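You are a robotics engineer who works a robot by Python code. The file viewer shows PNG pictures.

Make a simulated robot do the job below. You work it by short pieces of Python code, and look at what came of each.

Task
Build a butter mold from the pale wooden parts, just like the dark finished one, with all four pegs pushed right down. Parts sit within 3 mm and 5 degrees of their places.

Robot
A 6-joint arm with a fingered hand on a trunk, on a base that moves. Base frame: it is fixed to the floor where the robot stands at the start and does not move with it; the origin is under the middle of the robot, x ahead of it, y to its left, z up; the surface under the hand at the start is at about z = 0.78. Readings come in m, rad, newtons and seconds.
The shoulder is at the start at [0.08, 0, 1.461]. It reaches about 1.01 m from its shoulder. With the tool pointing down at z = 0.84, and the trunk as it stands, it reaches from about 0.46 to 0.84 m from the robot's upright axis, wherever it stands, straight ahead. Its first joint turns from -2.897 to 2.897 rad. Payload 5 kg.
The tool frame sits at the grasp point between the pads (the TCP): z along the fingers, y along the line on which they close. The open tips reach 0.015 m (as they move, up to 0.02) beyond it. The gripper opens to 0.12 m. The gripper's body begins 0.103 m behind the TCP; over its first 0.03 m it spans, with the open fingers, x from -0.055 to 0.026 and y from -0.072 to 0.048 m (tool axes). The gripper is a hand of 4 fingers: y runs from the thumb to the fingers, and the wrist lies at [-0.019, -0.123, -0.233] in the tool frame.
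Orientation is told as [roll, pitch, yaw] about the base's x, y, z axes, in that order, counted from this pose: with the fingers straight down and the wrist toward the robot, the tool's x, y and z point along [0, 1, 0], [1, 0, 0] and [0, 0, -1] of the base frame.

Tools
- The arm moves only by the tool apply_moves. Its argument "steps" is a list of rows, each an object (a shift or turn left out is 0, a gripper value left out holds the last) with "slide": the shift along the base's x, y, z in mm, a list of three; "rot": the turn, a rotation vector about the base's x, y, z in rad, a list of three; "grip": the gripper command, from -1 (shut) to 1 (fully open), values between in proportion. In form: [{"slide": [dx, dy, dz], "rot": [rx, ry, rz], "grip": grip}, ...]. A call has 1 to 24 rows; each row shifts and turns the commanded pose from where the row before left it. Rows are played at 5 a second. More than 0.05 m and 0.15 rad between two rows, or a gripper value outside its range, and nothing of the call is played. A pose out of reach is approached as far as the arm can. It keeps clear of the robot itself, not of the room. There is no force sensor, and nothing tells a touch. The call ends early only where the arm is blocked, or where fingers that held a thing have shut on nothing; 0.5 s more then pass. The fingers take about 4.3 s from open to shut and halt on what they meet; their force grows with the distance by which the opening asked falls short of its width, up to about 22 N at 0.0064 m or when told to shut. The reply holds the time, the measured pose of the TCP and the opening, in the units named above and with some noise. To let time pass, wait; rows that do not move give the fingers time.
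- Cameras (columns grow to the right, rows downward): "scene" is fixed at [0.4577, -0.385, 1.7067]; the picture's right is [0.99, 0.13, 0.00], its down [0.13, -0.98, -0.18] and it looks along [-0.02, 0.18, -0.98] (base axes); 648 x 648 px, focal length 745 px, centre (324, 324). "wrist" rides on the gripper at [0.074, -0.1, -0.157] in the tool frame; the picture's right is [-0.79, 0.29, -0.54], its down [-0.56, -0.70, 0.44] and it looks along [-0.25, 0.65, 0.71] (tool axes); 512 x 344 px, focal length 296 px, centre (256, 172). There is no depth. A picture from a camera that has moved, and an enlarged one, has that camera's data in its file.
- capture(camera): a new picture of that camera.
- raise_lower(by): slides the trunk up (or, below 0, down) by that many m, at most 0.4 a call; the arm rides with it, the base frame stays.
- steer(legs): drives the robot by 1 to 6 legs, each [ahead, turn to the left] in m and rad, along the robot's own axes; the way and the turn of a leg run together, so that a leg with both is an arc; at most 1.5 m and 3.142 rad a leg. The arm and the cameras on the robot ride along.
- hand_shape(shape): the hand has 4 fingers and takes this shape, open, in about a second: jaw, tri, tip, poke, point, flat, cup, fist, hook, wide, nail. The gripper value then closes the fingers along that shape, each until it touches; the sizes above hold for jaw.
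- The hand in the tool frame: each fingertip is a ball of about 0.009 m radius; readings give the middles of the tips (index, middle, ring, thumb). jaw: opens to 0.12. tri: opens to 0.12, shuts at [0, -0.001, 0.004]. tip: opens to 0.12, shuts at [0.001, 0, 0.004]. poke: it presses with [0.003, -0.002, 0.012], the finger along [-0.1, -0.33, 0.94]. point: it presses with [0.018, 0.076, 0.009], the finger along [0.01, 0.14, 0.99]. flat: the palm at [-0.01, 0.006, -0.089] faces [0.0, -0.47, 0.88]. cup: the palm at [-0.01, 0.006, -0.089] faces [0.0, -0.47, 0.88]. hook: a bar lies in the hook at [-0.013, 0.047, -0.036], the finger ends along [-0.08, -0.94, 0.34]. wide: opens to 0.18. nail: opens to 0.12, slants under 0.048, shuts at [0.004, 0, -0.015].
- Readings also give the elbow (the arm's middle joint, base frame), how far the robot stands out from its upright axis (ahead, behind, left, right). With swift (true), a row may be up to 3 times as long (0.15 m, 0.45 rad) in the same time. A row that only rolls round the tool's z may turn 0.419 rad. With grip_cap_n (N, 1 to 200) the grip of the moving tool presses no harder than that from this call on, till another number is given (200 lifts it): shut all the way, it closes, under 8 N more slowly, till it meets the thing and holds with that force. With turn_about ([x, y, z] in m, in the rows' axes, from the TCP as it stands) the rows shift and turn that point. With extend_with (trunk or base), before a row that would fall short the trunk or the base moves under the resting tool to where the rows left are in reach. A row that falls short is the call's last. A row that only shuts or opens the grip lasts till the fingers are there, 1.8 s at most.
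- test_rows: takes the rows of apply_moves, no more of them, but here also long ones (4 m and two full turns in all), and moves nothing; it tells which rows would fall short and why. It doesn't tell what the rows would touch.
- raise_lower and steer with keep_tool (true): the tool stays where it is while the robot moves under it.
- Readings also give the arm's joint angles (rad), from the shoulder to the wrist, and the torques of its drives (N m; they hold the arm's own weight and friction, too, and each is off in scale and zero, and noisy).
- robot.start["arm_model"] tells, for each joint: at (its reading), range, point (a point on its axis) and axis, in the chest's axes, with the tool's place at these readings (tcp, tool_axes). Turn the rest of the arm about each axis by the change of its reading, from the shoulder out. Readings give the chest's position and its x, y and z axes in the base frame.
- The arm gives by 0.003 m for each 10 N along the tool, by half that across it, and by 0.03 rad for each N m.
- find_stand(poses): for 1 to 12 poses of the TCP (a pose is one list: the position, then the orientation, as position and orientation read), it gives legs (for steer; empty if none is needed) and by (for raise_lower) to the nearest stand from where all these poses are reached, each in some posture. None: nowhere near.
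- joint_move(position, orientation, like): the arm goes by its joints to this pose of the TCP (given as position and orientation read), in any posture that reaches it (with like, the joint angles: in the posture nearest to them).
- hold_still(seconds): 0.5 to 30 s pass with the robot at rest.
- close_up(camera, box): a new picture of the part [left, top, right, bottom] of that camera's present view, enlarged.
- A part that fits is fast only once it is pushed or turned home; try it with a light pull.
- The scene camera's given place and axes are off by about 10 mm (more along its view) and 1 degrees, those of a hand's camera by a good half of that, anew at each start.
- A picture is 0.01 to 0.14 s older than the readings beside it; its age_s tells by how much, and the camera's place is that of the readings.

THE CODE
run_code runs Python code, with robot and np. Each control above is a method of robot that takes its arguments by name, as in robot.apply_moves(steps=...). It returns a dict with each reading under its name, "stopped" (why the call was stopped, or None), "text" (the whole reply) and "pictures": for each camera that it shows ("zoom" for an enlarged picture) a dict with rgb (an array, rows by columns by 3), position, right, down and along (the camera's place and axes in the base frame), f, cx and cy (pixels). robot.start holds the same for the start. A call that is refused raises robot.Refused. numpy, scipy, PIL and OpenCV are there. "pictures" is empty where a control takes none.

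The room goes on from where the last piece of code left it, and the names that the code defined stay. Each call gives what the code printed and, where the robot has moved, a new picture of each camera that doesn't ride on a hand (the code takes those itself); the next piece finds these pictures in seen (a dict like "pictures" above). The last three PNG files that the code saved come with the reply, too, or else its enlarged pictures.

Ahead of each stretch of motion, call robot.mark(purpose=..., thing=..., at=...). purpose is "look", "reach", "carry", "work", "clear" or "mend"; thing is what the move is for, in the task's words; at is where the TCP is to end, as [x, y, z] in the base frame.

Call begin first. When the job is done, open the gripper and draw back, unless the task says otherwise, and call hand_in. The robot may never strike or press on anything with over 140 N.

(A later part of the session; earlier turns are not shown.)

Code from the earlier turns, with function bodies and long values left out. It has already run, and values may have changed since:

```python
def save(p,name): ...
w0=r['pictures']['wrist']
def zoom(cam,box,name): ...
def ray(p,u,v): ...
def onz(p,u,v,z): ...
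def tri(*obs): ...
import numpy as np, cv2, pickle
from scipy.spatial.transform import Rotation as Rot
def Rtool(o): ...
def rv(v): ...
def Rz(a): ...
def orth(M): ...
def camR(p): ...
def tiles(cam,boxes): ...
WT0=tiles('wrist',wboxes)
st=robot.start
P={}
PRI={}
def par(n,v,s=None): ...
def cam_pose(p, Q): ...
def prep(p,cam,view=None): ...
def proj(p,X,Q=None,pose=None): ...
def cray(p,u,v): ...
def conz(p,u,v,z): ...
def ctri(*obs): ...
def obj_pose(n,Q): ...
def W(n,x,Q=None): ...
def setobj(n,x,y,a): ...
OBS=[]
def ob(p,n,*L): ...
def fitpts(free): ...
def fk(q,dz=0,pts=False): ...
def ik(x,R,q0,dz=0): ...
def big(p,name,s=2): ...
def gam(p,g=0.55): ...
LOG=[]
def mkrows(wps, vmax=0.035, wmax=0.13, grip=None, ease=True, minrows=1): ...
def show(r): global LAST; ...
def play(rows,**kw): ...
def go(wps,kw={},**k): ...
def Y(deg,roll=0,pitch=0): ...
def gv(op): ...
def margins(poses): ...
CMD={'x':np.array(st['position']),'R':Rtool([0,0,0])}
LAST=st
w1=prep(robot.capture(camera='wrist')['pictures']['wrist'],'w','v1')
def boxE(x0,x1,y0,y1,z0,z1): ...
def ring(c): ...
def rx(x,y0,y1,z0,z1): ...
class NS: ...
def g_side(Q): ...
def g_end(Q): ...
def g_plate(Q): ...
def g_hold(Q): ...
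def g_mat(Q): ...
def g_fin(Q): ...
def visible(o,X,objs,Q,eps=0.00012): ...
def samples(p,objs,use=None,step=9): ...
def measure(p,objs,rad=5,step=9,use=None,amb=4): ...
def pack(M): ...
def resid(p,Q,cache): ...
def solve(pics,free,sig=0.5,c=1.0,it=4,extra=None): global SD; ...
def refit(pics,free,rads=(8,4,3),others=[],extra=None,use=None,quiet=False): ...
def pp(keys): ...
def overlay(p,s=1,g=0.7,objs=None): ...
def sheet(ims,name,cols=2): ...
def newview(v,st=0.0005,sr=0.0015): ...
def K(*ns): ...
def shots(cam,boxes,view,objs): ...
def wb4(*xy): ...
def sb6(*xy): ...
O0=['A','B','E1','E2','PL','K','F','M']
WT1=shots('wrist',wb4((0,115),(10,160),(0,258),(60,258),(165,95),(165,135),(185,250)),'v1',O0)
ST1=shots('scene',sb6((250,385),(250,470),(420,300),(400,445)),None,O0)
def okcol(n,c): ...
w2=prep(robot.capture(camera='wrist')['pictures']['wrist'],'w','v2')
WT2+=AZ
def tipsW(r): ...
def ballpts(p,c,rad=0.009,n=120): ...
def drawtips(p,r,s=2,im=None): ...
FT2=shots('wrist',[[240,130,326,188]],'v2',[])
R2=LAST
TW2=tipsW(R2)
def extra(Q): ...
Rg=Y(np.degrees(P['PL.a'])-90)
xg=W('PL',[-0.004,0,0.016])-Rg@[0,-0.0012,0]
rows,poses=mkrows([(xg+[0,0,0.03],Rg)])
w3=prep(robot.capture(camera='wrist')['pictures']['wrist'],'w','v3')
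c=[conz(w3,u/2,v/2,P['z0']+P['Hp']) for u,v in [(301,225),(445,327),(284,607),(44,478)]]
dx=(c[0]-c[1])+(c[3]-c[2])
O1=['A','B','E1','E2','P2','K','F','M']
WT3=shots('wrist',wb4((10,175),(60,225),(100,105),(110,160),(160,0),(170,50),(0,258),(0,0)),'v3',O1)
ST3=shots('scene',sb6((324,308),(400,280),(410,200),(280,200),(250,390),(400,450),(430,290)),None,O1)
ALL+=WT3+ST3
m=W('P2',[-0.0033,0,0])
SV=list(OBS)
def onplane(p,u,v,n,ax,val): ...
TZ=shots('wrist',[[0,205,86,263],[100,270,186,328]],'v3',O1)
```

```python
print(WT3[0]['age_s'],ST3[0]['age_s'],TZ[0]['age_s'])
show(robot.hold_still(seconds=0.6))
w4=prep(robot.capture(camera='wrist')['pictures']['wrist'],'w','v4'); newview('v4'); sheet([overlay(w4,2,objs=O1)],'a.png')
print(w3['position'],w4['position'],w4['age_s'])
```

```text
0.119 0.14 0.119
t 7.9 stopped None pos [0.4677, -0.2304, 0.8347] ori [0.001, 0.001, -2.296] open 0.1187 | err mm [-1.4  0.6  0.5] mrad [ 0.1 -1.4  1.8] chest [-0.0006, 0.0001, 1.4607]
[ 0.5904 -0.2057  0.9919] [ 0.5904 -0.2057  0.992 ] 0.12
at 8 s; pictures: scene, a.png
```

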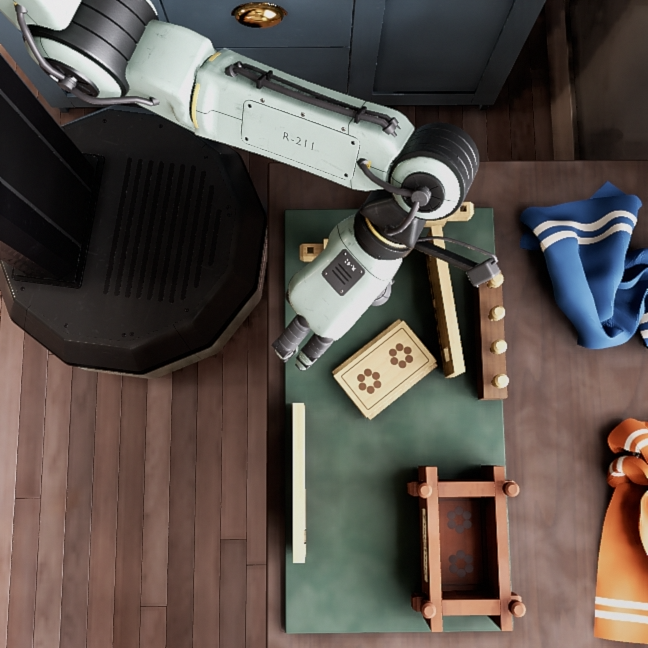

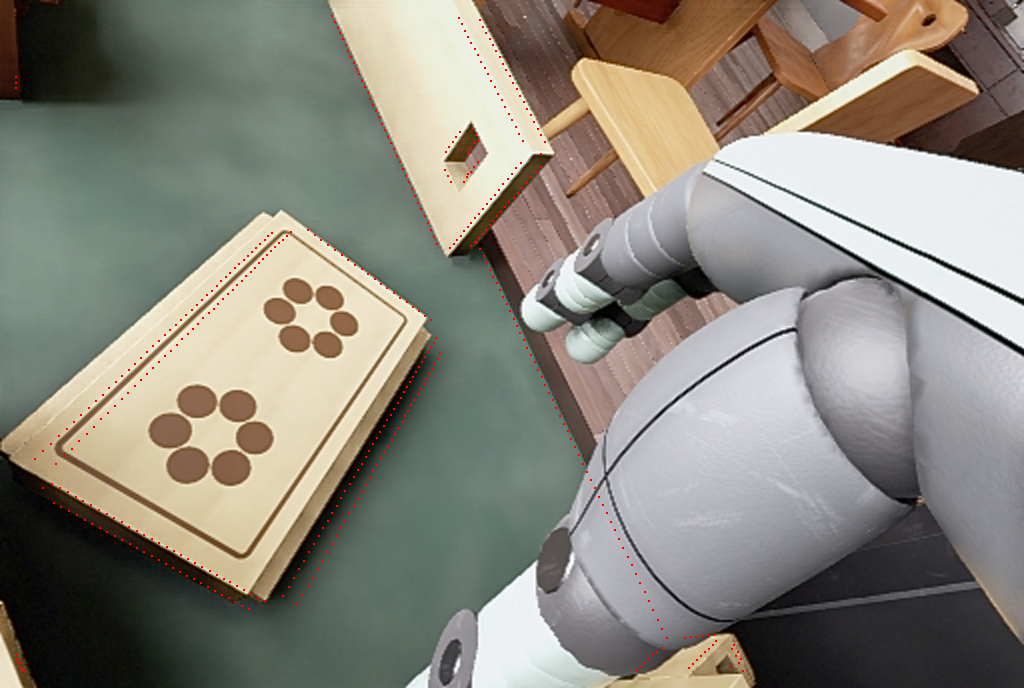

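```python
ALL=[p for p in ALL if not any(p is x for x in WT3+ST3)]
for k in K('v3'): P.pop(k)
P.update(yq=.0531,zq0=.0065)
def ptinit(free,L):
    SV=list(OBS);OBS[:]=[]
    for p,n,*l in L: ob(p,n,*l)
    s=fitpts(free);OBS[:]=SV;return s
ptinit(K('P2'),[(w4,'P2',('Wp,-Lp,Hp',(281/2,210/2)),('-Wp,-Lp,Hp',(428/2,320/2)),('-Wp,Lp,Hp',(250/2,594/2)),('Wp,Lp,Hp',(8/2,455/2)))])
WT4=shots('wrist',wb4((0,175),(50,225),(90,95),(110,150),(160,0),(170,50),(0,258),(0,0),(290,258)),'v4',O1)+shots('wrist',[[0,195,86,253],[85,265,171,323]],'v4',O1)
ST4=shots('scene',sb6((330,315),(400,280)),None,O1)
def loose(v): 
    for k in K(v): PRI[k]=(0,0.01 if '.t' in k else 0.02)
def tight(v):
    for k in K(v): PRI[k]=(0,0.0005 if '.t' in k else 0.0015)
w4['objs']=O1
loose('v4'); refit([w4],K('v4','P2'),rads=(4,3,2)); refit(WT4+ST4,K('v4','P2'),rads=(8,5,4)); tight('v4')
ALL+=WT4+ST4
solve(ALL,list(P),c=30,extra=extra);solve(ALL,list(P),c=3,extra=extra)
refit(ALL,list(P),rads=(4,3),extra=extra); pp(P)
sheet([overlay(p) for p in WT4[:6]+WT4[-2:]],'a.png');sheet([overlay(p) for p in ST4],'b.png')
```

```text
fit n,sigma,outl (177, 0.18, 0.011)
fit n,sigma,outl (1820, 0.36, 0.031)
fit n,sigma,outl (11524, 0.27, 0.03)
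stx 6.81±0.58 | srx -16.96±0.22 | sty -1.67±0.54 | sry 5.49±0.92 | stz -8.51±1.86 | srz 8.77±5.19 | wtx -0.17±0.56 | wrx -0.12±2.79 | wty 2.18±0.64 | wry -1.64±2.36 | wtz 11.38±0.69 | wrz 7.42±3.80 | z0 790.66±0.91 | Ls 88.06±0.22 | Ts 5.98±0.02 | Hs 70.03±0.18 | ym 63.35±0.16 | wm 8.55±0.03 | zm0 25.75±0.08 | zm1 50.48±0.14 | yg 54.66±0.15 | zg0 6.63±0.10 | zg1 14.42±0.10 | Le 31.94±0.08 | Te 7.92±0.02 | He 69.92±0.18 | zt0 26.14±0.10 | zt1 49.93±0.13 | xc 57.12±0.15 | xh 48.37±0.12 | wh 4.01±0.02 | Wp 31.90±0.08 | Lp 54.99±0.14 | Hp 17.77±0.07 | xq 37.28±0.10 | zq1 12.23±0.18 | E1.x 470.26±0.84 | E1.y -147.41±0.51 | E1.a 132.66±5.28 | E2.x 553.35±1.14 | E2.y -84.90±0.64 | E2.a 135.49±5.28 | B.x 590.47±0.63 | B.y -195.58±0.58 | B.a 3397.13±5.27 | PL.x 473.33±0.46 | PL.y -232.38±0.41 | PL.a -731.77±5.29 | A.x 444.08±0.77 | A.y -426.54±0.65 | A.a 3276.47±5.27 | F.x 640.93±1.08 | F.y -474.24±0.89 | F.a 135.12±5.27 | M.x 549.05±0.39 | M.y -330.51±0.42 | M.a 135.04±5.27 | Mx 134.20±0.34 | My 259.30±0.66 | Tt 7.97±0.02 | xt 61.18±0.16 | ct 1.96±0.03 | yq 52.89±0.17 | zq0 7.00±20.00 | Kx 13.89±0.04 | Ky 77.90±0.20 | Kz 36.17±0.12 | gapF 0.31±0.02 | K.x 653.57±0.59 | K.y -225.12±0.84 | K.a 135.08±5.27 | v0.tx 0.15±0.41 | v0.rx -0.53±0.80 | v0.ty 0.24±0.38 | v0.ry -0.79±0.82 | v0.tz -0.49±0.40 | v0.rz -1.29±0.76 | v1.tx -0.07±0.31 | v1.rx -0.82±0.81 | v1.ty -0.24±0.33 | v1.ry -0.13±0.81 | v1.tz 0.51±0.29 | v1.rz -0.48±0.76 | v2.tx -0.32±0.30 | v2.rx -0.16±0.78 | v2.ty 0.35±0.29 | v2.ry -0.07±0.78 | v2.tz 0.44±0.27 | v2.rz 1.74±0.75 | P2.x 530.59±0.33 | P2.y -281.71±0.36 | P2.a -775.14±5.29 | v4.tx 0.22±0.40 | v4.rx 0.36±0.80 | v4.ty -0.36±0.41 | v4.ry -1.93±0.80 | v4.tz -0.49±0.43 | v4.rz 0.14±0.77
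at 8 s; pictures: a.png, b.png
```

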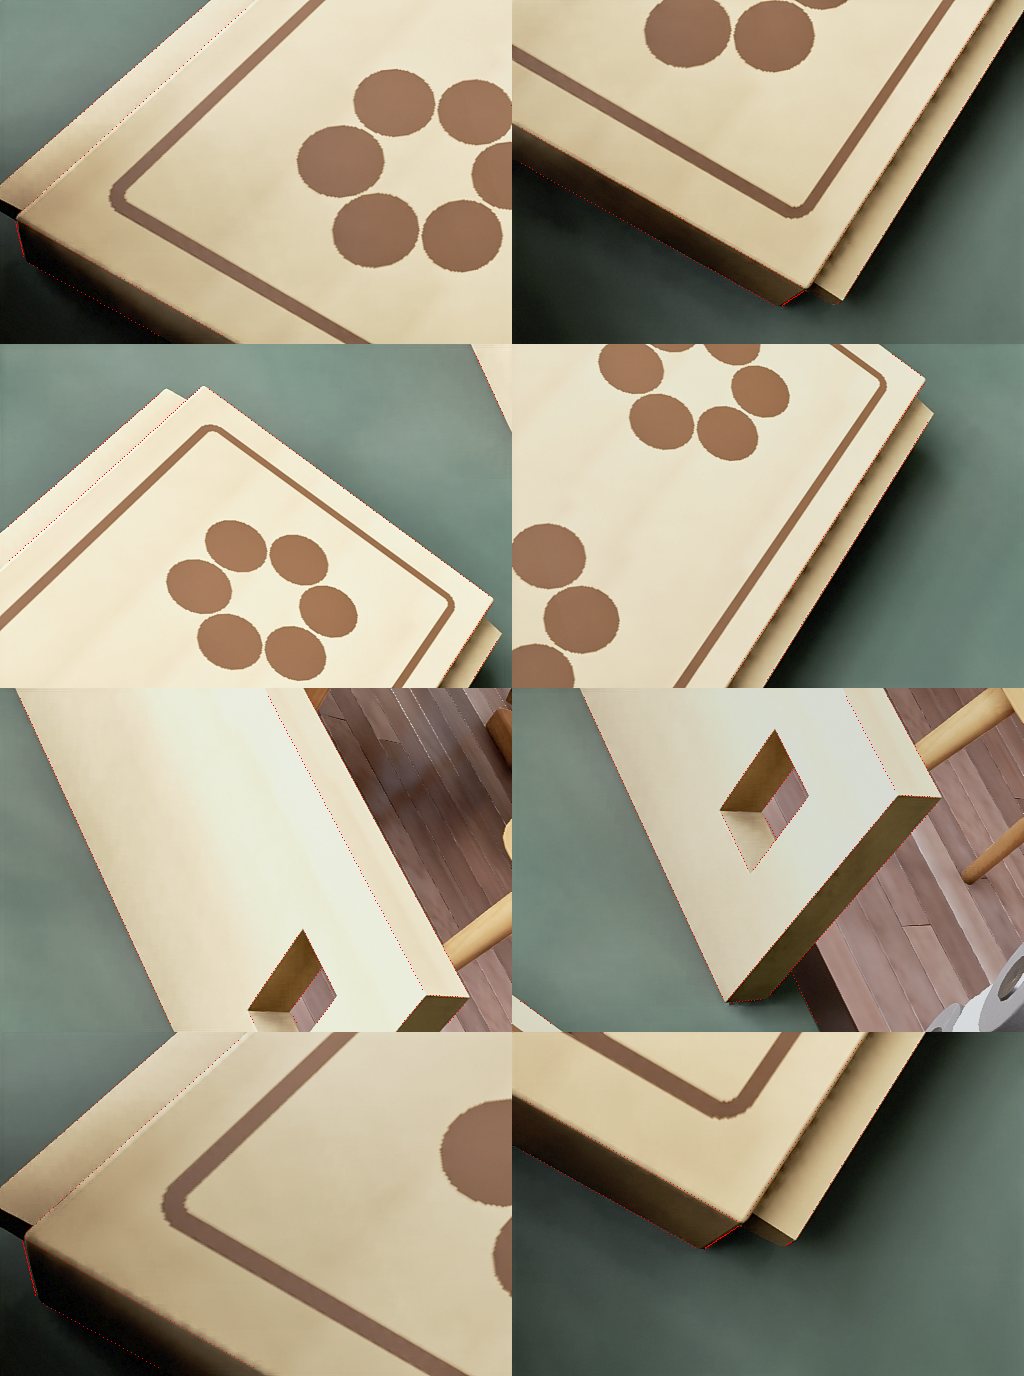

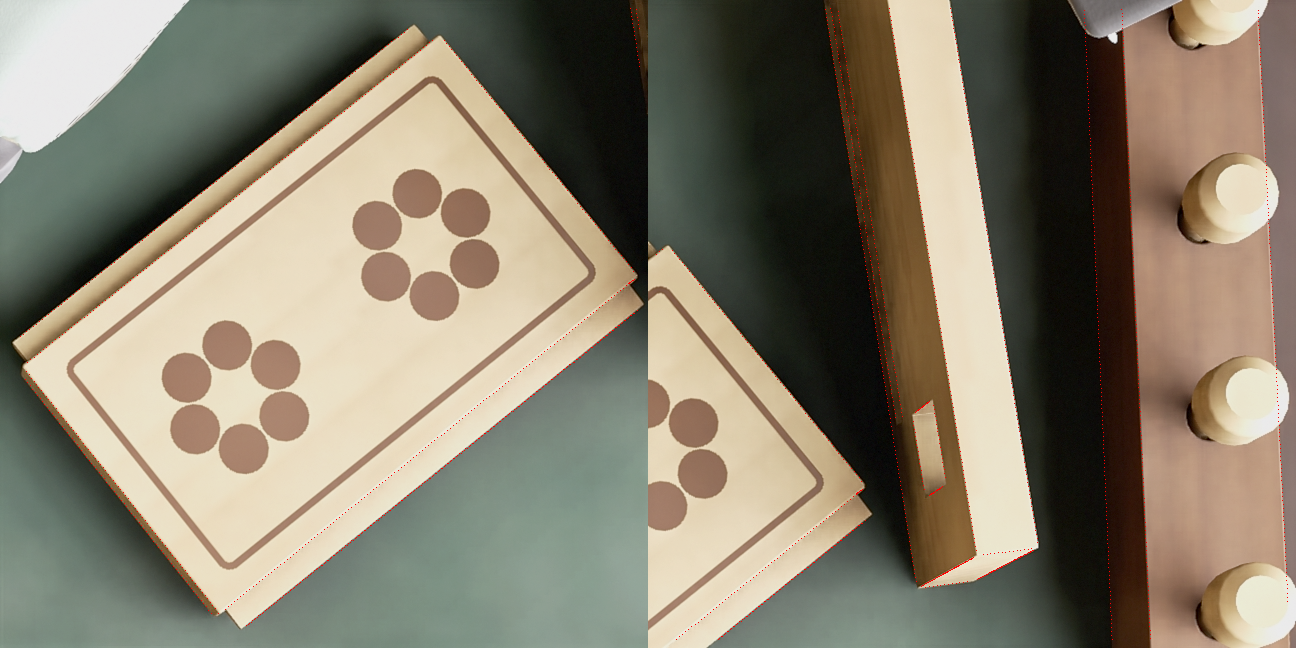

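```python
def rectify(p,n,o,ex,ey,nx,ny,res=0.0001):
    g=np.array(o)+res*(np.arange(nx)[None,:,None]*np.array(ex)+np.arange(ny)[:,None,None]*np.array(ey))
    uv=proj(p,W(n,g))-0.5
    return cv2.remap(p['rgb'].astype(np.uint8),uv[...,0].astype(np.float32),uv[...,1].astype(np.float32),cv2.INTER_CUBIC)
ims=[]
for p in [WT0[1],WT0[-1],WT1[1],WT2[4]]:
    im=rectify(p,'B',[P['Ts'],0.025,0.056],[0,1,0],[0,0,-1],650,600); im=(255*(im/255.)**.55).astype(np.uint8)
    for z in range(0,56,5): cv2.line(im,(0,560-z*10),(15,560-z*10),(255,0,0)); cv2.putText(im,str(z),(17,564-z*10),0,.4,(255,255,255))
    ims.append(im)
    pr=im[380:590,50:250].astype(float).mean((1,2)); g=np.gradient(pr); zz=18-np.arange(len(pr))*.1
    print([(round(zz[i],1),round(g[i],1)) for i in range(1,len(g)-1) if abs(g[i])>0.7 and abs(g[i])>=abs(g[i-1]) and abs(g[i])>abs(g[i+1])])
sheet(ims,'a.png')
ims=[]
for p,s in [(WT4[-2],1),(WT4[-1],-1)]:
    im=rectify(p,'P2',[s*0.035-0.01,P['yq'],0.02],[1,0,0],[0,0,-1],400,440,0.00005); im=(255*(im/255.)**.5).astype(np.uint8)
    for z in range(0,20,2): cv2.line(im,(0,400-z*20),(15,400-z*20),(255,0,0)); cv2.putText(im,str(z),(17,404-z*20),0,.4,(255,255,255))
    ims.append(im)
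sheet(ims,'b.png')
# finished plate pattern height: rectify at z=18 from 3 views
ims=[]
for p in [ST1[3],WT0[4],WT1[4],WT2[1]]:
    im=rectify(p,'F',[-0.03,0.045,0.018],[1,0,0],[0,-1,0],300,450,0.0002); ims.append((255*(im/255.)**.5).astype(np.uint8))
ims.append(rectify(ST4[0],'P2',[-0.03,0.045,0.018],[1,0,0],[0,-1,0],300,450,0.0002))
sheet(ims,'c.png',5)
```

```text
[(np.float64(15.8), np.float64(2.0)), (np.float64(14.4), np.float64(-10.5)), (np.float64(13.2), np.float64(2.2)), (np.float64(10.1), np.float64(0.7)), (np.float64(7.7), np.float64(-1.3)), (np.float64(6.7), np.float64(6.4)), (np.float64(5.4), np.float64(-2.1)), (np.float64(1.4), np.float64(1.2)), (np.float64(0.0), np.float64(-7.3)), (np.float64(-1.3), np.float64(1.9))]
[(np.float64(15.5), np.float64(2.4)), (np.float64(14.5), np.float64(-13.4)), (np.float64(13.8), np.float64(3.3)), (np.float64(13.1), np.float64(0.7)), (np.float64(10.6), np.float64(0.8)), (np.float64(8.9), np.float64(1.0)), (np.float64(7.3), np.float64(-1.7)), (np.float64(6.6), np.float64(7.6)), (np.float64(5.8), np.float64(-3.1)), (np.float64(1.0), np.float64(2.1)), (np.float64(0.0), np.float64(-12.5)), (np.float64(-0.8), np.float64(3.2))]
[(np.float64(15.8), np.float64(1.5)), (np.float64(14.2), np.float64(-9.4)), (np.float64(13.1), np.float64(2.1)), (np.float64(8.0), np.float64(-1.2)), (np.float64(6.8), np.float64(4.4)), (np.float64(5.0), np.float64(-1.1)), (np.float64(1.5), np.float64(1.1)), (np.float64(-0.2), np.float64(-7.2)), (np.float64(-1.5), np.float64(1.7))]
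[]
at 8 s; pictures: a.png, b.png, c.png
```

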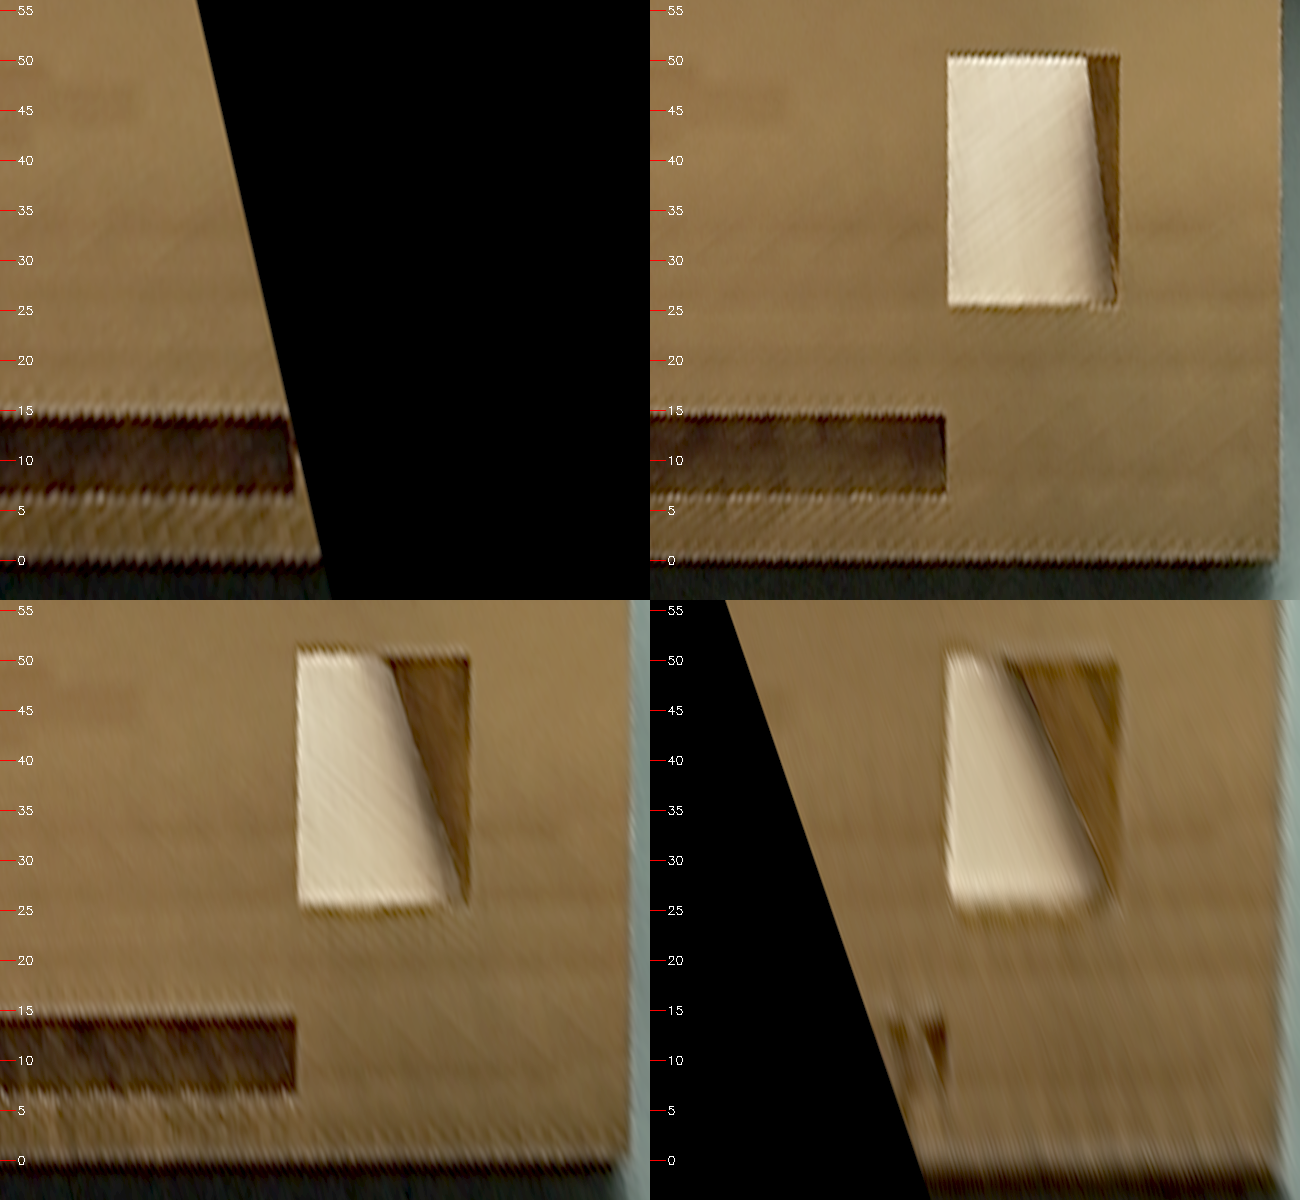

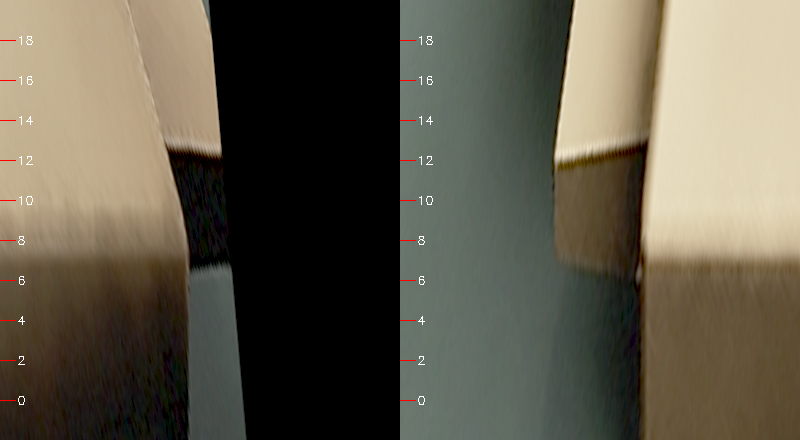

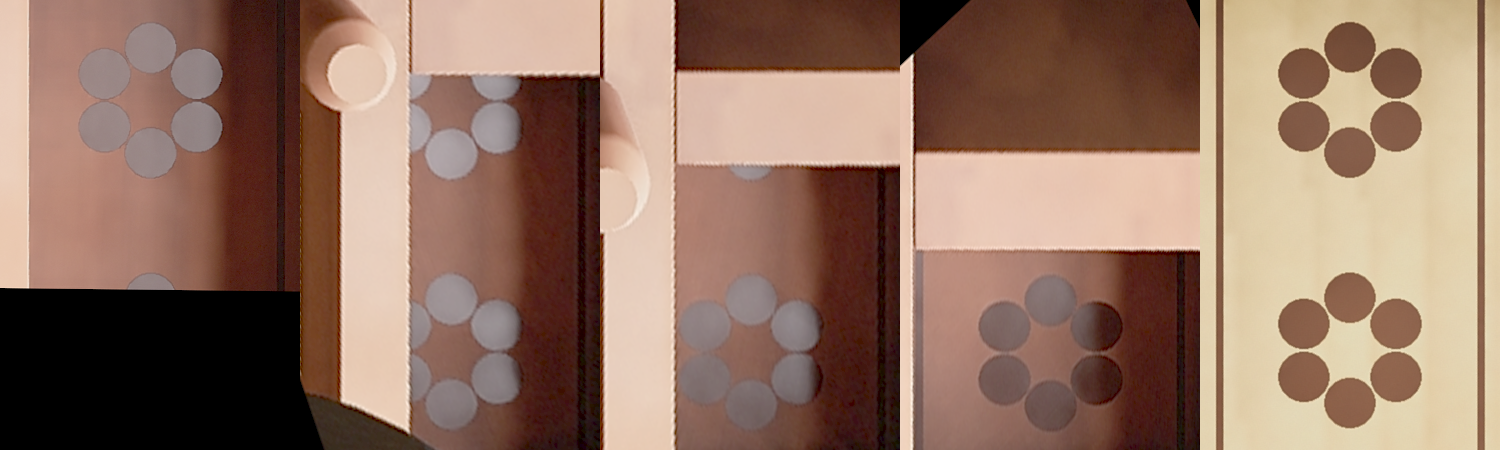

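```python
P.update(yq=.0531,zq0=.0078,zq1=.0128)
aP=np.degrees(P['P2.a']); z0=P['z0']
q=np.array(LAST['joint angles'])
for n,x,yaw in [('E-y',W('P2',[0,-.0633,.0525]),aP-90),('E-y up',W('P2',[0,-.0633,.08]),aP-90),('E+y pre',W('P2',[-.032,.0633,.0525]),aP-90),('E+y pre up',W('P2',[-.032,.07,.065]),aP-90),('E+y',W('P2',[0,.0633,.0525]),aP-90),('B',W('P2',[.07,0,.0525]),aP),('A',W('P2',[-.07,0,.0525]),aP)]:
    q,e,m=ik(x,Y(yaw),q); print(n,x,round(yaw,1),q,round(e,4),round(m,3))
Rg=Y(np.degrees(P['E1.a'])-90); xg=W('E1',[0.003,0,0.0525])
robot.mark(purpose='reach',thing='pale end piece',at=[float(a) for a in xg])
rows,poses=mkrows([([.469,-.222,.875],Y(-124)),([.472,-.18,.897],Y(-100)),(xg+[0,0,0.045],Rg)],vmax=0.02,wmax=0.08,grip=lambda s:gv(0.12-0.08*min(1,s*1.05)))
print(margins(poses))
r=play(rows); print(r['fingertips'])
w5=prep(robot.capture(camera='wrist')['pictures']['wrist'],'w','v5'); newview('v5'); sheet([drawtips(w5,LAST,2,overlay(w5,2,objs=O1))],'a.png')
```

```text
E-y [ 0.4863 -0.3269  0.8432] -134.4 [ 0.4399  0.3832  0.      1.2379 -0.625  -1.8112  1.8121] 0.0 0.196
E-y up [ 0.4863 -0.3269  0.8707] -134.4 [ 0.4399  0.3815  0.      1.3209 -0.6384 -1.8769  1.7622] 0.0 0.13
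E+y pre [ 0.552  -0.2141  0.8432] -134.4 [ 0.2039  0.4627  0.      1.1112 -0.5655 -1.905   2.0432] 0.0 0.102
E+y pre up [ 0.5567 -0.2093  0.8557] -134.4 [ 0.1939  0.4702  0.      1.1355 -0.5688 -1.9373  2.034 ] 0.0 0.07
E+y [ 0.5749 -0.2365  0.8432] -134.4 [ 0.2336  0.552   0.      0.9608 -0.5639 -1.8375  2.0512] 0.0 0.17
B [ 0.5806 -0.3307  0.8432] -44.4 [ 0.5742  0.2391  0.      1.4501 -0.1384 -1.0574  0.2296] 0.0 0.95
A [ 0.4806 -0.2327  0.8432] -44.4 [ 0.492  -0.0976  0.      1.8529 -0.1865 -1.1358  0.3078] 0.0 0.713
[0.08, 0.05, 0.04, 0.06, 0.07, 0.09, 0.12, 0.14, 0.17, 0.21, 0.24, 0.29, 0.31]
t 10.9 stopped None pos [0.4723, -0.1451, 0.8873] ori [-0.002, -0.002, -1.438] open 0.0396 | err mm [-0.9  1.9 -0.9] mrad [-2.2  1.7  0.1] chest [-0.0007, 0.0002, 1.4607]
[[0.0112, 0.0271, 0.0052], [-0.0117, 0.0272, 0.0044], [-0.0332, -0.009, -0.0656], [-0.001, -0.0296, 0.0037]]
at 11 s; pictures: scene, a.png
```

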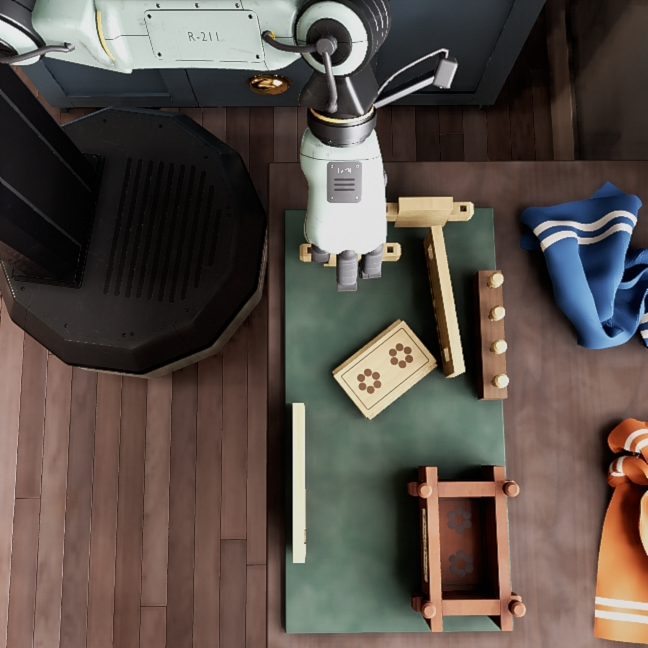

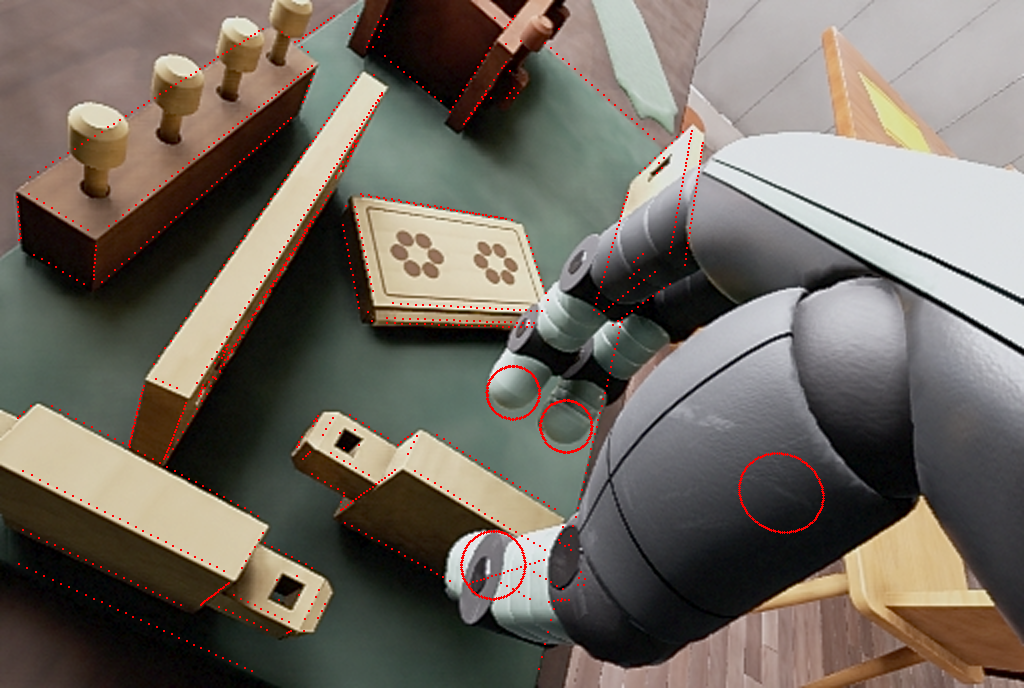

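```python
WT5=shots('wrist',wb4((0,60),(60,0),(165,0),(55,150),(110,70),(160,90),(135,195),(0,195),(60,250)),'v5',O1)
w5['objs']=O1
loose('v5'); refit([w5],K('v5'),rads=(3,2)); refit(WT5,K('v5'),rads=(6,4)); tight('v5')
ALL+=WT5
solve(ALL,list(P),c=30,extra=extra);solve(ALL,list(P),c=3,extra=extra)
refit(ALL,list(P),rads=(4,3),extra=extra); pp(P)
sheet([overlay(p) for p in WT5[:2]+WT5[3:]],'a.png')
FT5=shots('wrist',wb4((215,150),(200,245)),'v5',[]); R5=LAST
sheet([drawtips(dict(p,view=None),LAST) for p in FT5],'b.png',1)
print(LAST['position'],LAST['orientation'], w5['position'])
for w,r in [(w0,st),(w1,LOG[0][1]),(w2,LOG[1][1]),(w4,LOG[3][1]),(w5,LOG[4][1])]:
    Rt=Rtool(r['orientation']); print(Rt.T@(w['position']-np.array(r['position'])), Rot.from_matrix(Rt.T@camR(w)).as_rotvec())
```

```text
fit n,sigma,outl (232, 0.3, 0.013)
fit n,sigma,outl (1456, 0.36, 0.043)
fit n,sigma,outl (12988, 0.27, 0.031)
stx 6.91±0.51 | srx -16.79±0.21 | sty -1.50±0.50 | sry 5.09±0.64 | stz -9.89±1.64 | srz 7.03±3.54 | wtx -0.03±0.46 | wrx 0.82±1.99 | wty 2.37±0.51 | wry -2.50±1.69 | wtz 11.15±0.67 | wrz 6.13±2.63 | z0 789.90±0.79 | Ls 88.25±0.18 | Ts 6.00±0.01 | Hs 70.18±0.15 | ym 63.49±0.13 | wm 8.57±0.02 | zm0 25.81±0.08 | zm1 50.60±0.12 | yg 54.79±0.13 | zg0 6.64±0.10 | zg1 14.45±0.10 | Le 32.00±0.07 | Te 7.93±0.02 | He 70.06±0.15 | zt0 26.15±0.08 | zt1 50.02±0.11 | xc 57.24±0.12 | xh 48.48±0.10 | wh 4.04±0.01 | Wp 31.97±0.07 | Lp 55.10±0.12 | Hp 17.84±0.06 | xq 37.27±0.08 | zq1 12.78±0.10 | E1.x 469.87±0.56 | E1.y -147.12±0.44 | E1.a 134.30±3.61 | E2.x 553.07±0.75 | E2.y -84.31±0.52 | E2.a 136.92±3.60 | B.x 590.47±0.45 | B.y -195.20±0.45 | B.a 3398.84±3.59 | PL.x 473.12±0.35 | PL.y -232.28±0.38 | PL.a -730.00±3.62 | A.x 444.15±0.63 | A.y -426.93±0.57 | A.a 3278.29±3.60 | F.x 641.52±0.84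 | F.y -474.39±0.70 | F.a 136.88±3.60 | M.x 549.13±0.37 | M.y -330.49±0.38 | M.a 136.88±3.60 | Mx 134.46±0.28 | My 259.88±0.54 | Tt 7.99±0.02 | xt 61.30±0.13 | ct 1.93±0.03 | yq 53.14±0.13 | zq0 7.87±0.17 | Kx 13.91±0.03 | Ky 78.14±0.16 | Kz 36.18±0.09 | gapF 0.32±0.02 | K.x 653.77±0.46 | K.y -224.62±0.60 | K.a 136.65±3.60 | v0.tx 0.09±0.41 | v0.rx -0.48±0.73 | v0.ty 0.26±0.38 | v0.ry -0.79±0.75 | v0.tz -0.37±0.37 | v0.rz -1.27±0.67 | v1.tx -0.07±0.31 | v1.rx -0.80±0.74 | v1.ty -0.13±0.30 | v1.ry -0.10±0.74 | v1.tz 0.45±0.27 | v1.rz -0.54±0.67 | v2.tx -0.32±0.28 | v2.rx -0.11±0.70 | v2.ty 0.46±0.26 | v2.ry -0.03±0.69 | v2.tz 0.22±0.23 | v2.rz 1.73±0.66 | P2.x 530.60±0.31 | P2.y -281.63±0.34 | P2.a -773.50±3.61 | v4.tx 0.16±0.38 | v4.rx 0.47±0.71 | v4.ty -0.34±0.38 | v4.ry -2.12±0.72 | v4.tz -0.92±0.34 | v4.rz -0.03±0.68 | v5.tx 0.12±0.40 | v5.rx -0.34±0.69 | v5.ty -0.25±0.32 | v5.ry -0.14±0.70 | v5.tz 0.60±0.27 | v5.rz 0.49±0.66
[0.4723, -0.1451, 0.8873] [-0.002, -0.002, -1.438] [ 0.5342 -0.036   1.0434]
[ 0.0749 -0.101  -0.1567] [-0.6081  0.8383  2.4518]
[ 0.0744 -0.1001 -0.1563] [-0.6073  0.8416  2.4511]
[ 0.075  -0.1002 -0.1567] [-0.6093  0.8416  2.4557]
[ 0.0756 -0.1    -0.1571] [-0.6113  0.8376  2.4531]
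[ 0.0755 -0.0996 -0.1565] [-0.6071  0.8389  2.4524]
at 11 s; pictures: a.png, b.png
```

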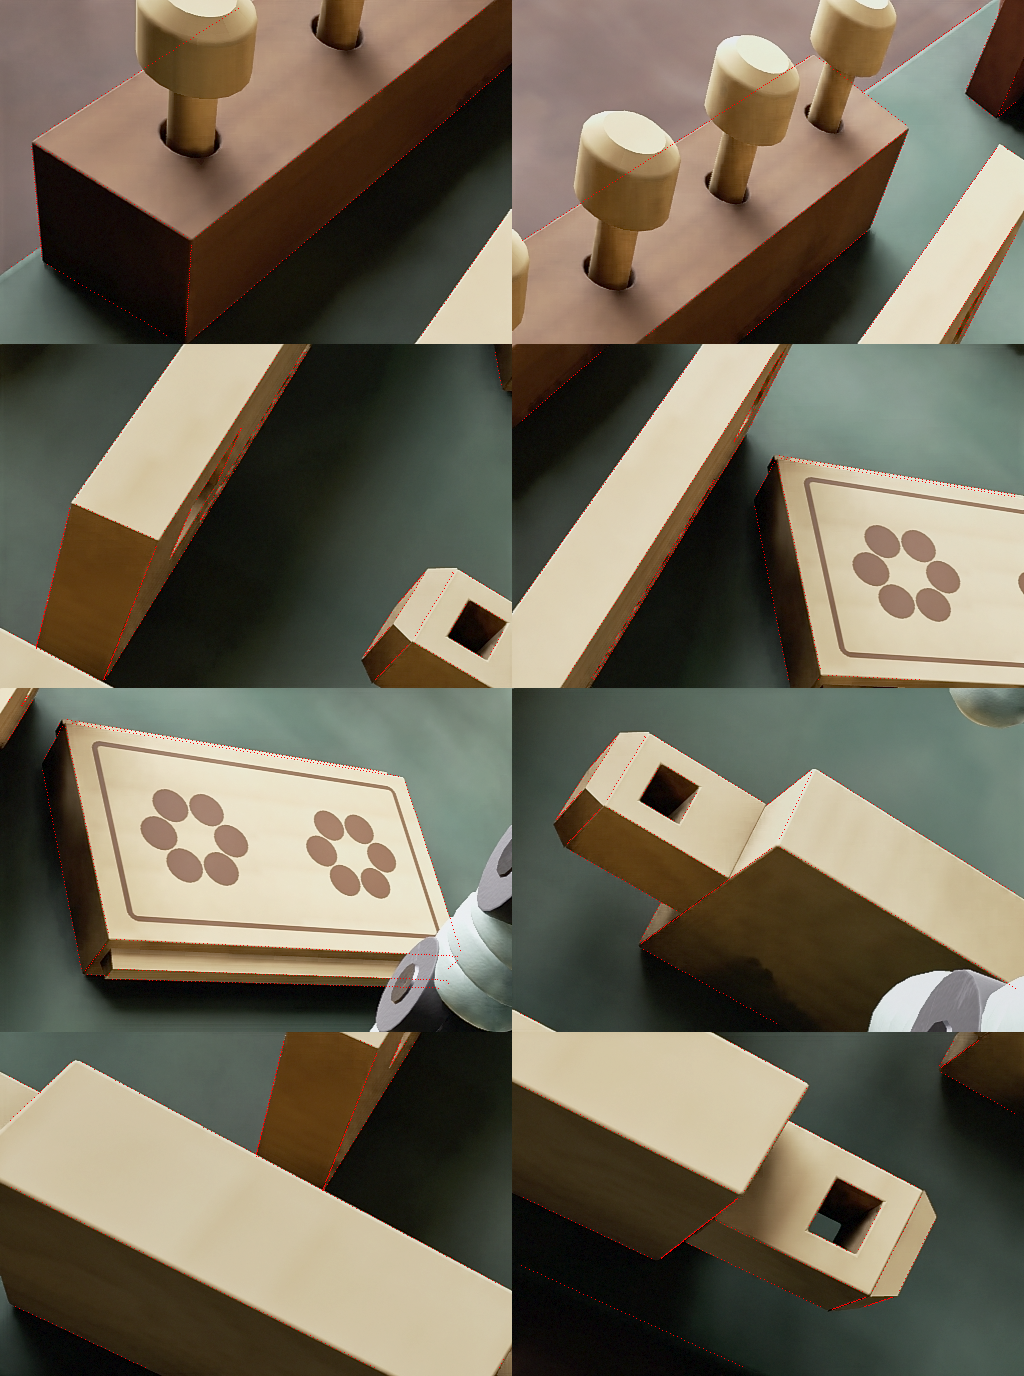

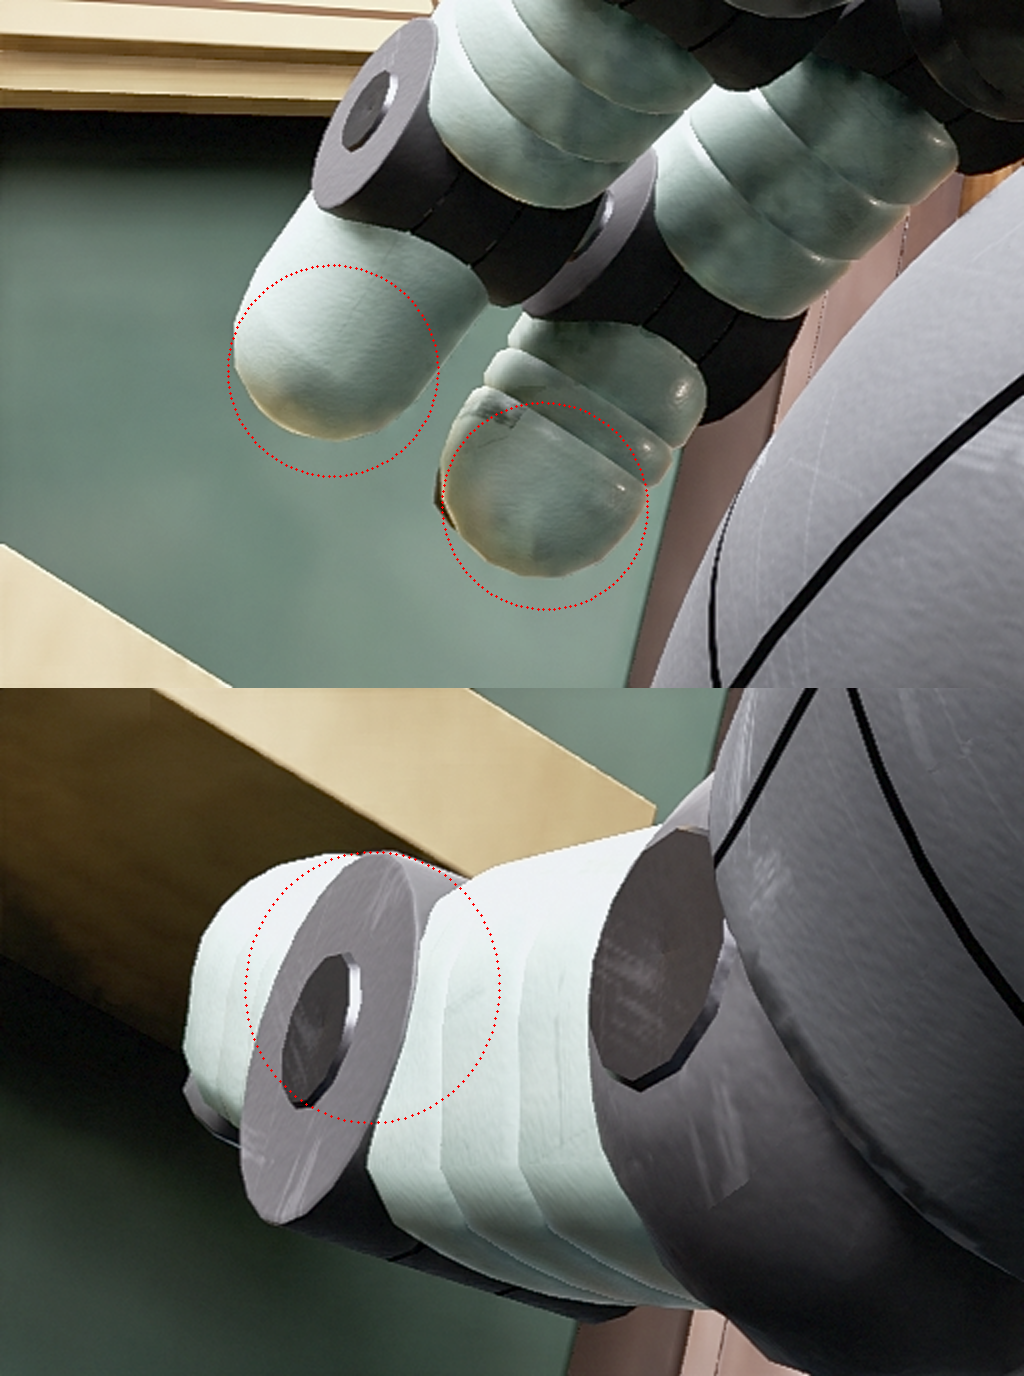

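```python
MT=np.array([0.0751,-0.1002,-0.1567]); MR=rv([-0.6086,0.8396,2.4528])
def toolpose(w,corr=False):
    o,R=w['o'],w['R']
    if corr:
        v=w['view']; R=rv([P[v+'.rx'],P[v+'.ry'],P[v+'.rz']])@R; o=o+np.array([P[v+'.t'+k] for k in 'xyz'])
    Rt=R@MR.T; return o-Rt@MT,Rt
def terr(w,corr=False):
    x,R=toolpose(w,corr); return x-CMD['x'],Rot.from_matrix(R@CMD['R'].T).as_rotvec()
VN=[5]
def look():
    VN[0]+=1; v='v%d'%VN[0]; newview(v); w=prep(robot.capture(camera='wrist')['pictures']['wrist'],'w',v); w['cmd']=dict(CMD)
    e=terr(w); print(v,'cam-derived err',np.round(e[0]*1000,2),np.round(e[1]*1000,1)); return w
for w,c in [(w0,dict(x=np.array(st['position']),R=Y(0))),(w1,LOG[0][0]),(w2,LOG[1][0]),(w3,LOG[2][0]),(w4,LOG[3][0]),(w5,LOG[4][0])]:
    x,R=toolpose(w); print(np.round((x-c['x'])*1000,2),np.round(Rot.from_matrix(R@c['R'].T).as_rotvec()*1000,1))
BIAS=np.array([-0.0008,0.0011,-0.0002])
Rg=Y(np.degrees(P['E1.a'])-90,pitch=-0.03); xg=W('E1',[0.003,0,0.048])-Rg@[0,-0.001,0.0043]
r=go([(xg-BIAS,Rg)],vmax=0.015,grip=gv(0.03)); print(r['fingertips'])
w6=look(); sheet([drawtips(w6,LAST,2,overlay(w6,2,objs=O1))],'a.png')
def loc(n,X):
    t,R=obj_pose(n,P); return (np.asarray(X)-t)@R
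x,R=toolpose(w6); print(loc('E1',np.array(r['fingertips'])@R.T+x)*1000)
```

```text
[-0.87 -0.19 -0.04] [0.5 1.  1.2]
[-0.46  0.08 -0.72] [ 3.1 -3.4 -2.8]
[-0.28  0.8  -0.07] [-0.4 -0.2 -2.2]
[-1.35  0.66  0.89] [ 1.8 -0.2 -0.2]
[-1.29  0.61  0.95] [ 2.1 -0.5  0.6]
[-0.3   1.47 -1.23] [-1.4  1.3  1.1]
t 12.4 stopped None pos [0.4746, -0.1478, 0.8421] ori [-0.003, -0.032, -1.439] open 0.0286 | err mm [ 0.8  0.9 -0.3] mrad [-2.4  2.7 -2.6] chest [-0.0007, 0.0002, 1.4607]
[[0.0107, 0.0237, 0.0047], [-0.0115, 0.0241, 0.0048], [-0.033, -0.0074, -0.0646], [-0.0004, -0.025, 0.0042]]
v6 cam-derived err [-1.64  0.44  1.06] [-2.2  4.4 -1.1]
[[ 12.7301 -25.2595  49.5936]
 [ -9.4706 -25.6372  49.6088]
 [-30.6164   8.0645 118.0772]
 [  1.6807  23.4446  48.6055]]
at 12 s; pictures: scene, a.png
```

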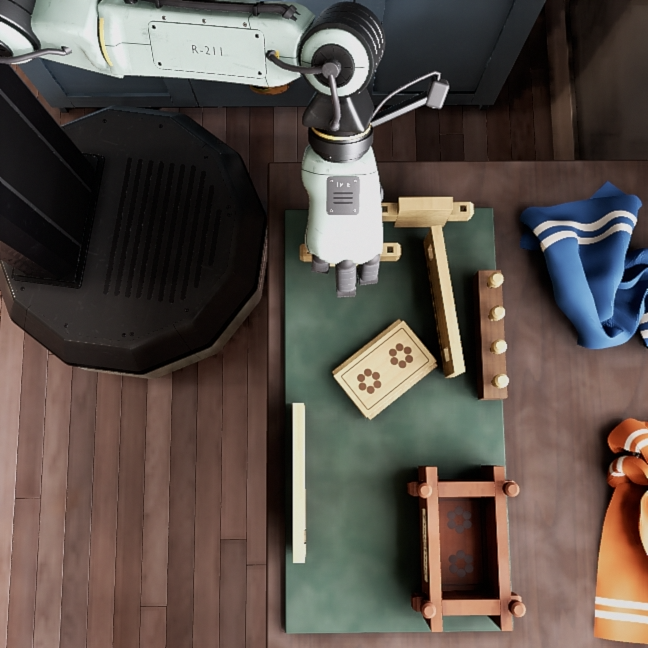

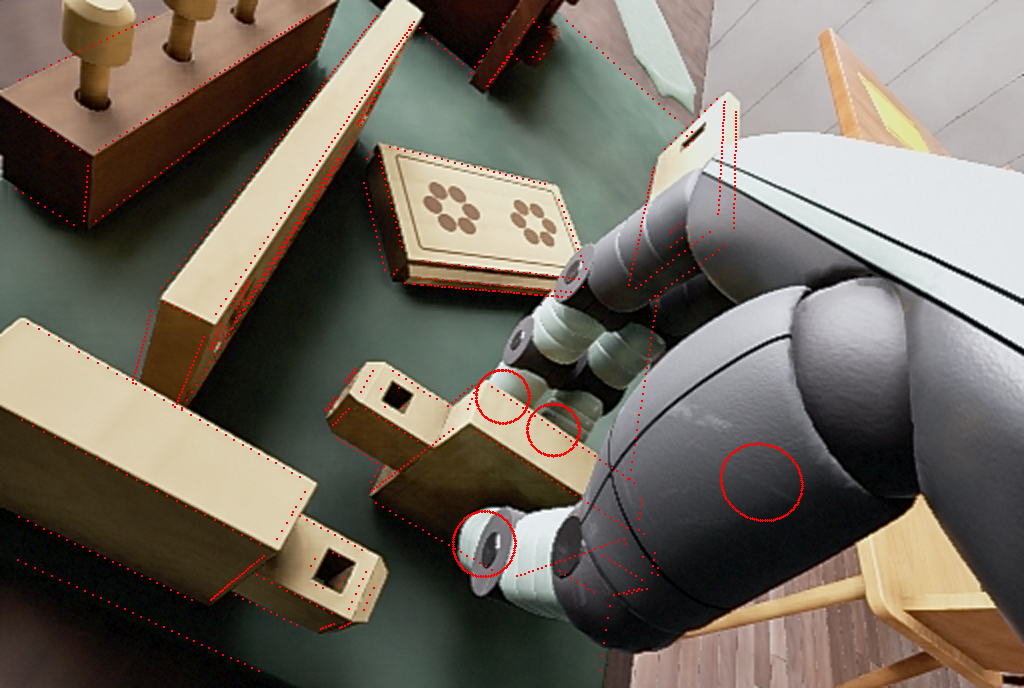

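```python
for i in range(2):
    show(robot.hold_still(seconds=0.5)); w7=look(); print(LAST['fingertips'],LAST['joint angles'])
WT7=shots('wrist',wb4((0,30),(100,0),(55,130),(170,65),(155,175),(70,240),(220,0)),w7['view'],O1)
def localize(w,T,more=[],rads=(6,3)):
    v=w['view']; w['objs']=T[0]['objs']; w['use']=T[0].get('use'); loose(v); refit([w],K(v),rads=(3,2),quiet=True); refit(T,K(v)+more,rads=rads); tight(v); pp(K(v)+more)
    e=terr(w,True); print('seen err',np.round(e[0]*1000,2),np.round(e[1]*1000,1))
localize(w7,WT7)
x,R=toolpose(w7,True); print(loc('E1',np.array(LAST['fingertips'])@R.T+x)*1000)
sheet([overlay(p) for p in WT7[2:6]],'a.png')
```

```text
t 12.9 stopped None pos [0.4745, -0.1479, 0.8422] ori [-0.003, -0.032, -1.439] open 0.0283 | err mm [ 0.7  0.8 -0.2] mrad [-2.4  2.7 -2.6] chest [-0.0007, 0.0002, 1.4607]
v7 cam-derived err [-1.73  0.33  1.09] [-1.7  4.1 -1.4]
[[0.0107, 0.0237, 0.0047], [-0.0115, 0.0241, 0.0048], [-0.033, -0.0074, -0.0646], [-0.0004, -0.025, 0.0042]] [0.059, -0.054, 0.0, 1.794, -0.663, -1.588, 1.314]
t 13.4 stopped None pos [0.4745, -0.1479, 0.8422] ori [-0.003, -0.032, -1.439] open 0.0283 | err mm [ 0.7  0.8 -0.2] mrad [-2.4  2.7 -2.6] chest [-0.0007, 0.0002, 1.4607]
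v8 cam-derived err [-1.75  0.35  1.09] [-1.7  4.1 -1.5]
[[0.0107, 0.0237, 0.0047], [-0.0115, 0.0241, 0.0048], [-0.033, -0.0074, -0.0646], [-0.0004, -0.025, 0.0042]] [0.059, -0.054, 0.0, 1.794, -0.663, -1.588, 1.314]
fit n,sigma,outl (1176, 0.38, 0.078)
v8.tx 1.02±0.04 | v8.rx 0.64±0.16 | v8.ty 0.24±0.02 | v8.ry -0.95±0.22 | v8.tz -1.01±0.04 | v8.rz -1.10±0.09
seen err [-0.7   0.75 -0.05] [-1.   3.2 -2.6]
[[ 13.674  -25.0891  48.4662]
 [ -8.5272 -25.435   48.4514]
 [-29.7161   8.2267 116.926 ]
 [  2.6958  23.6317  47.5134]]
at 13 s; pictures: scene, a.png
```

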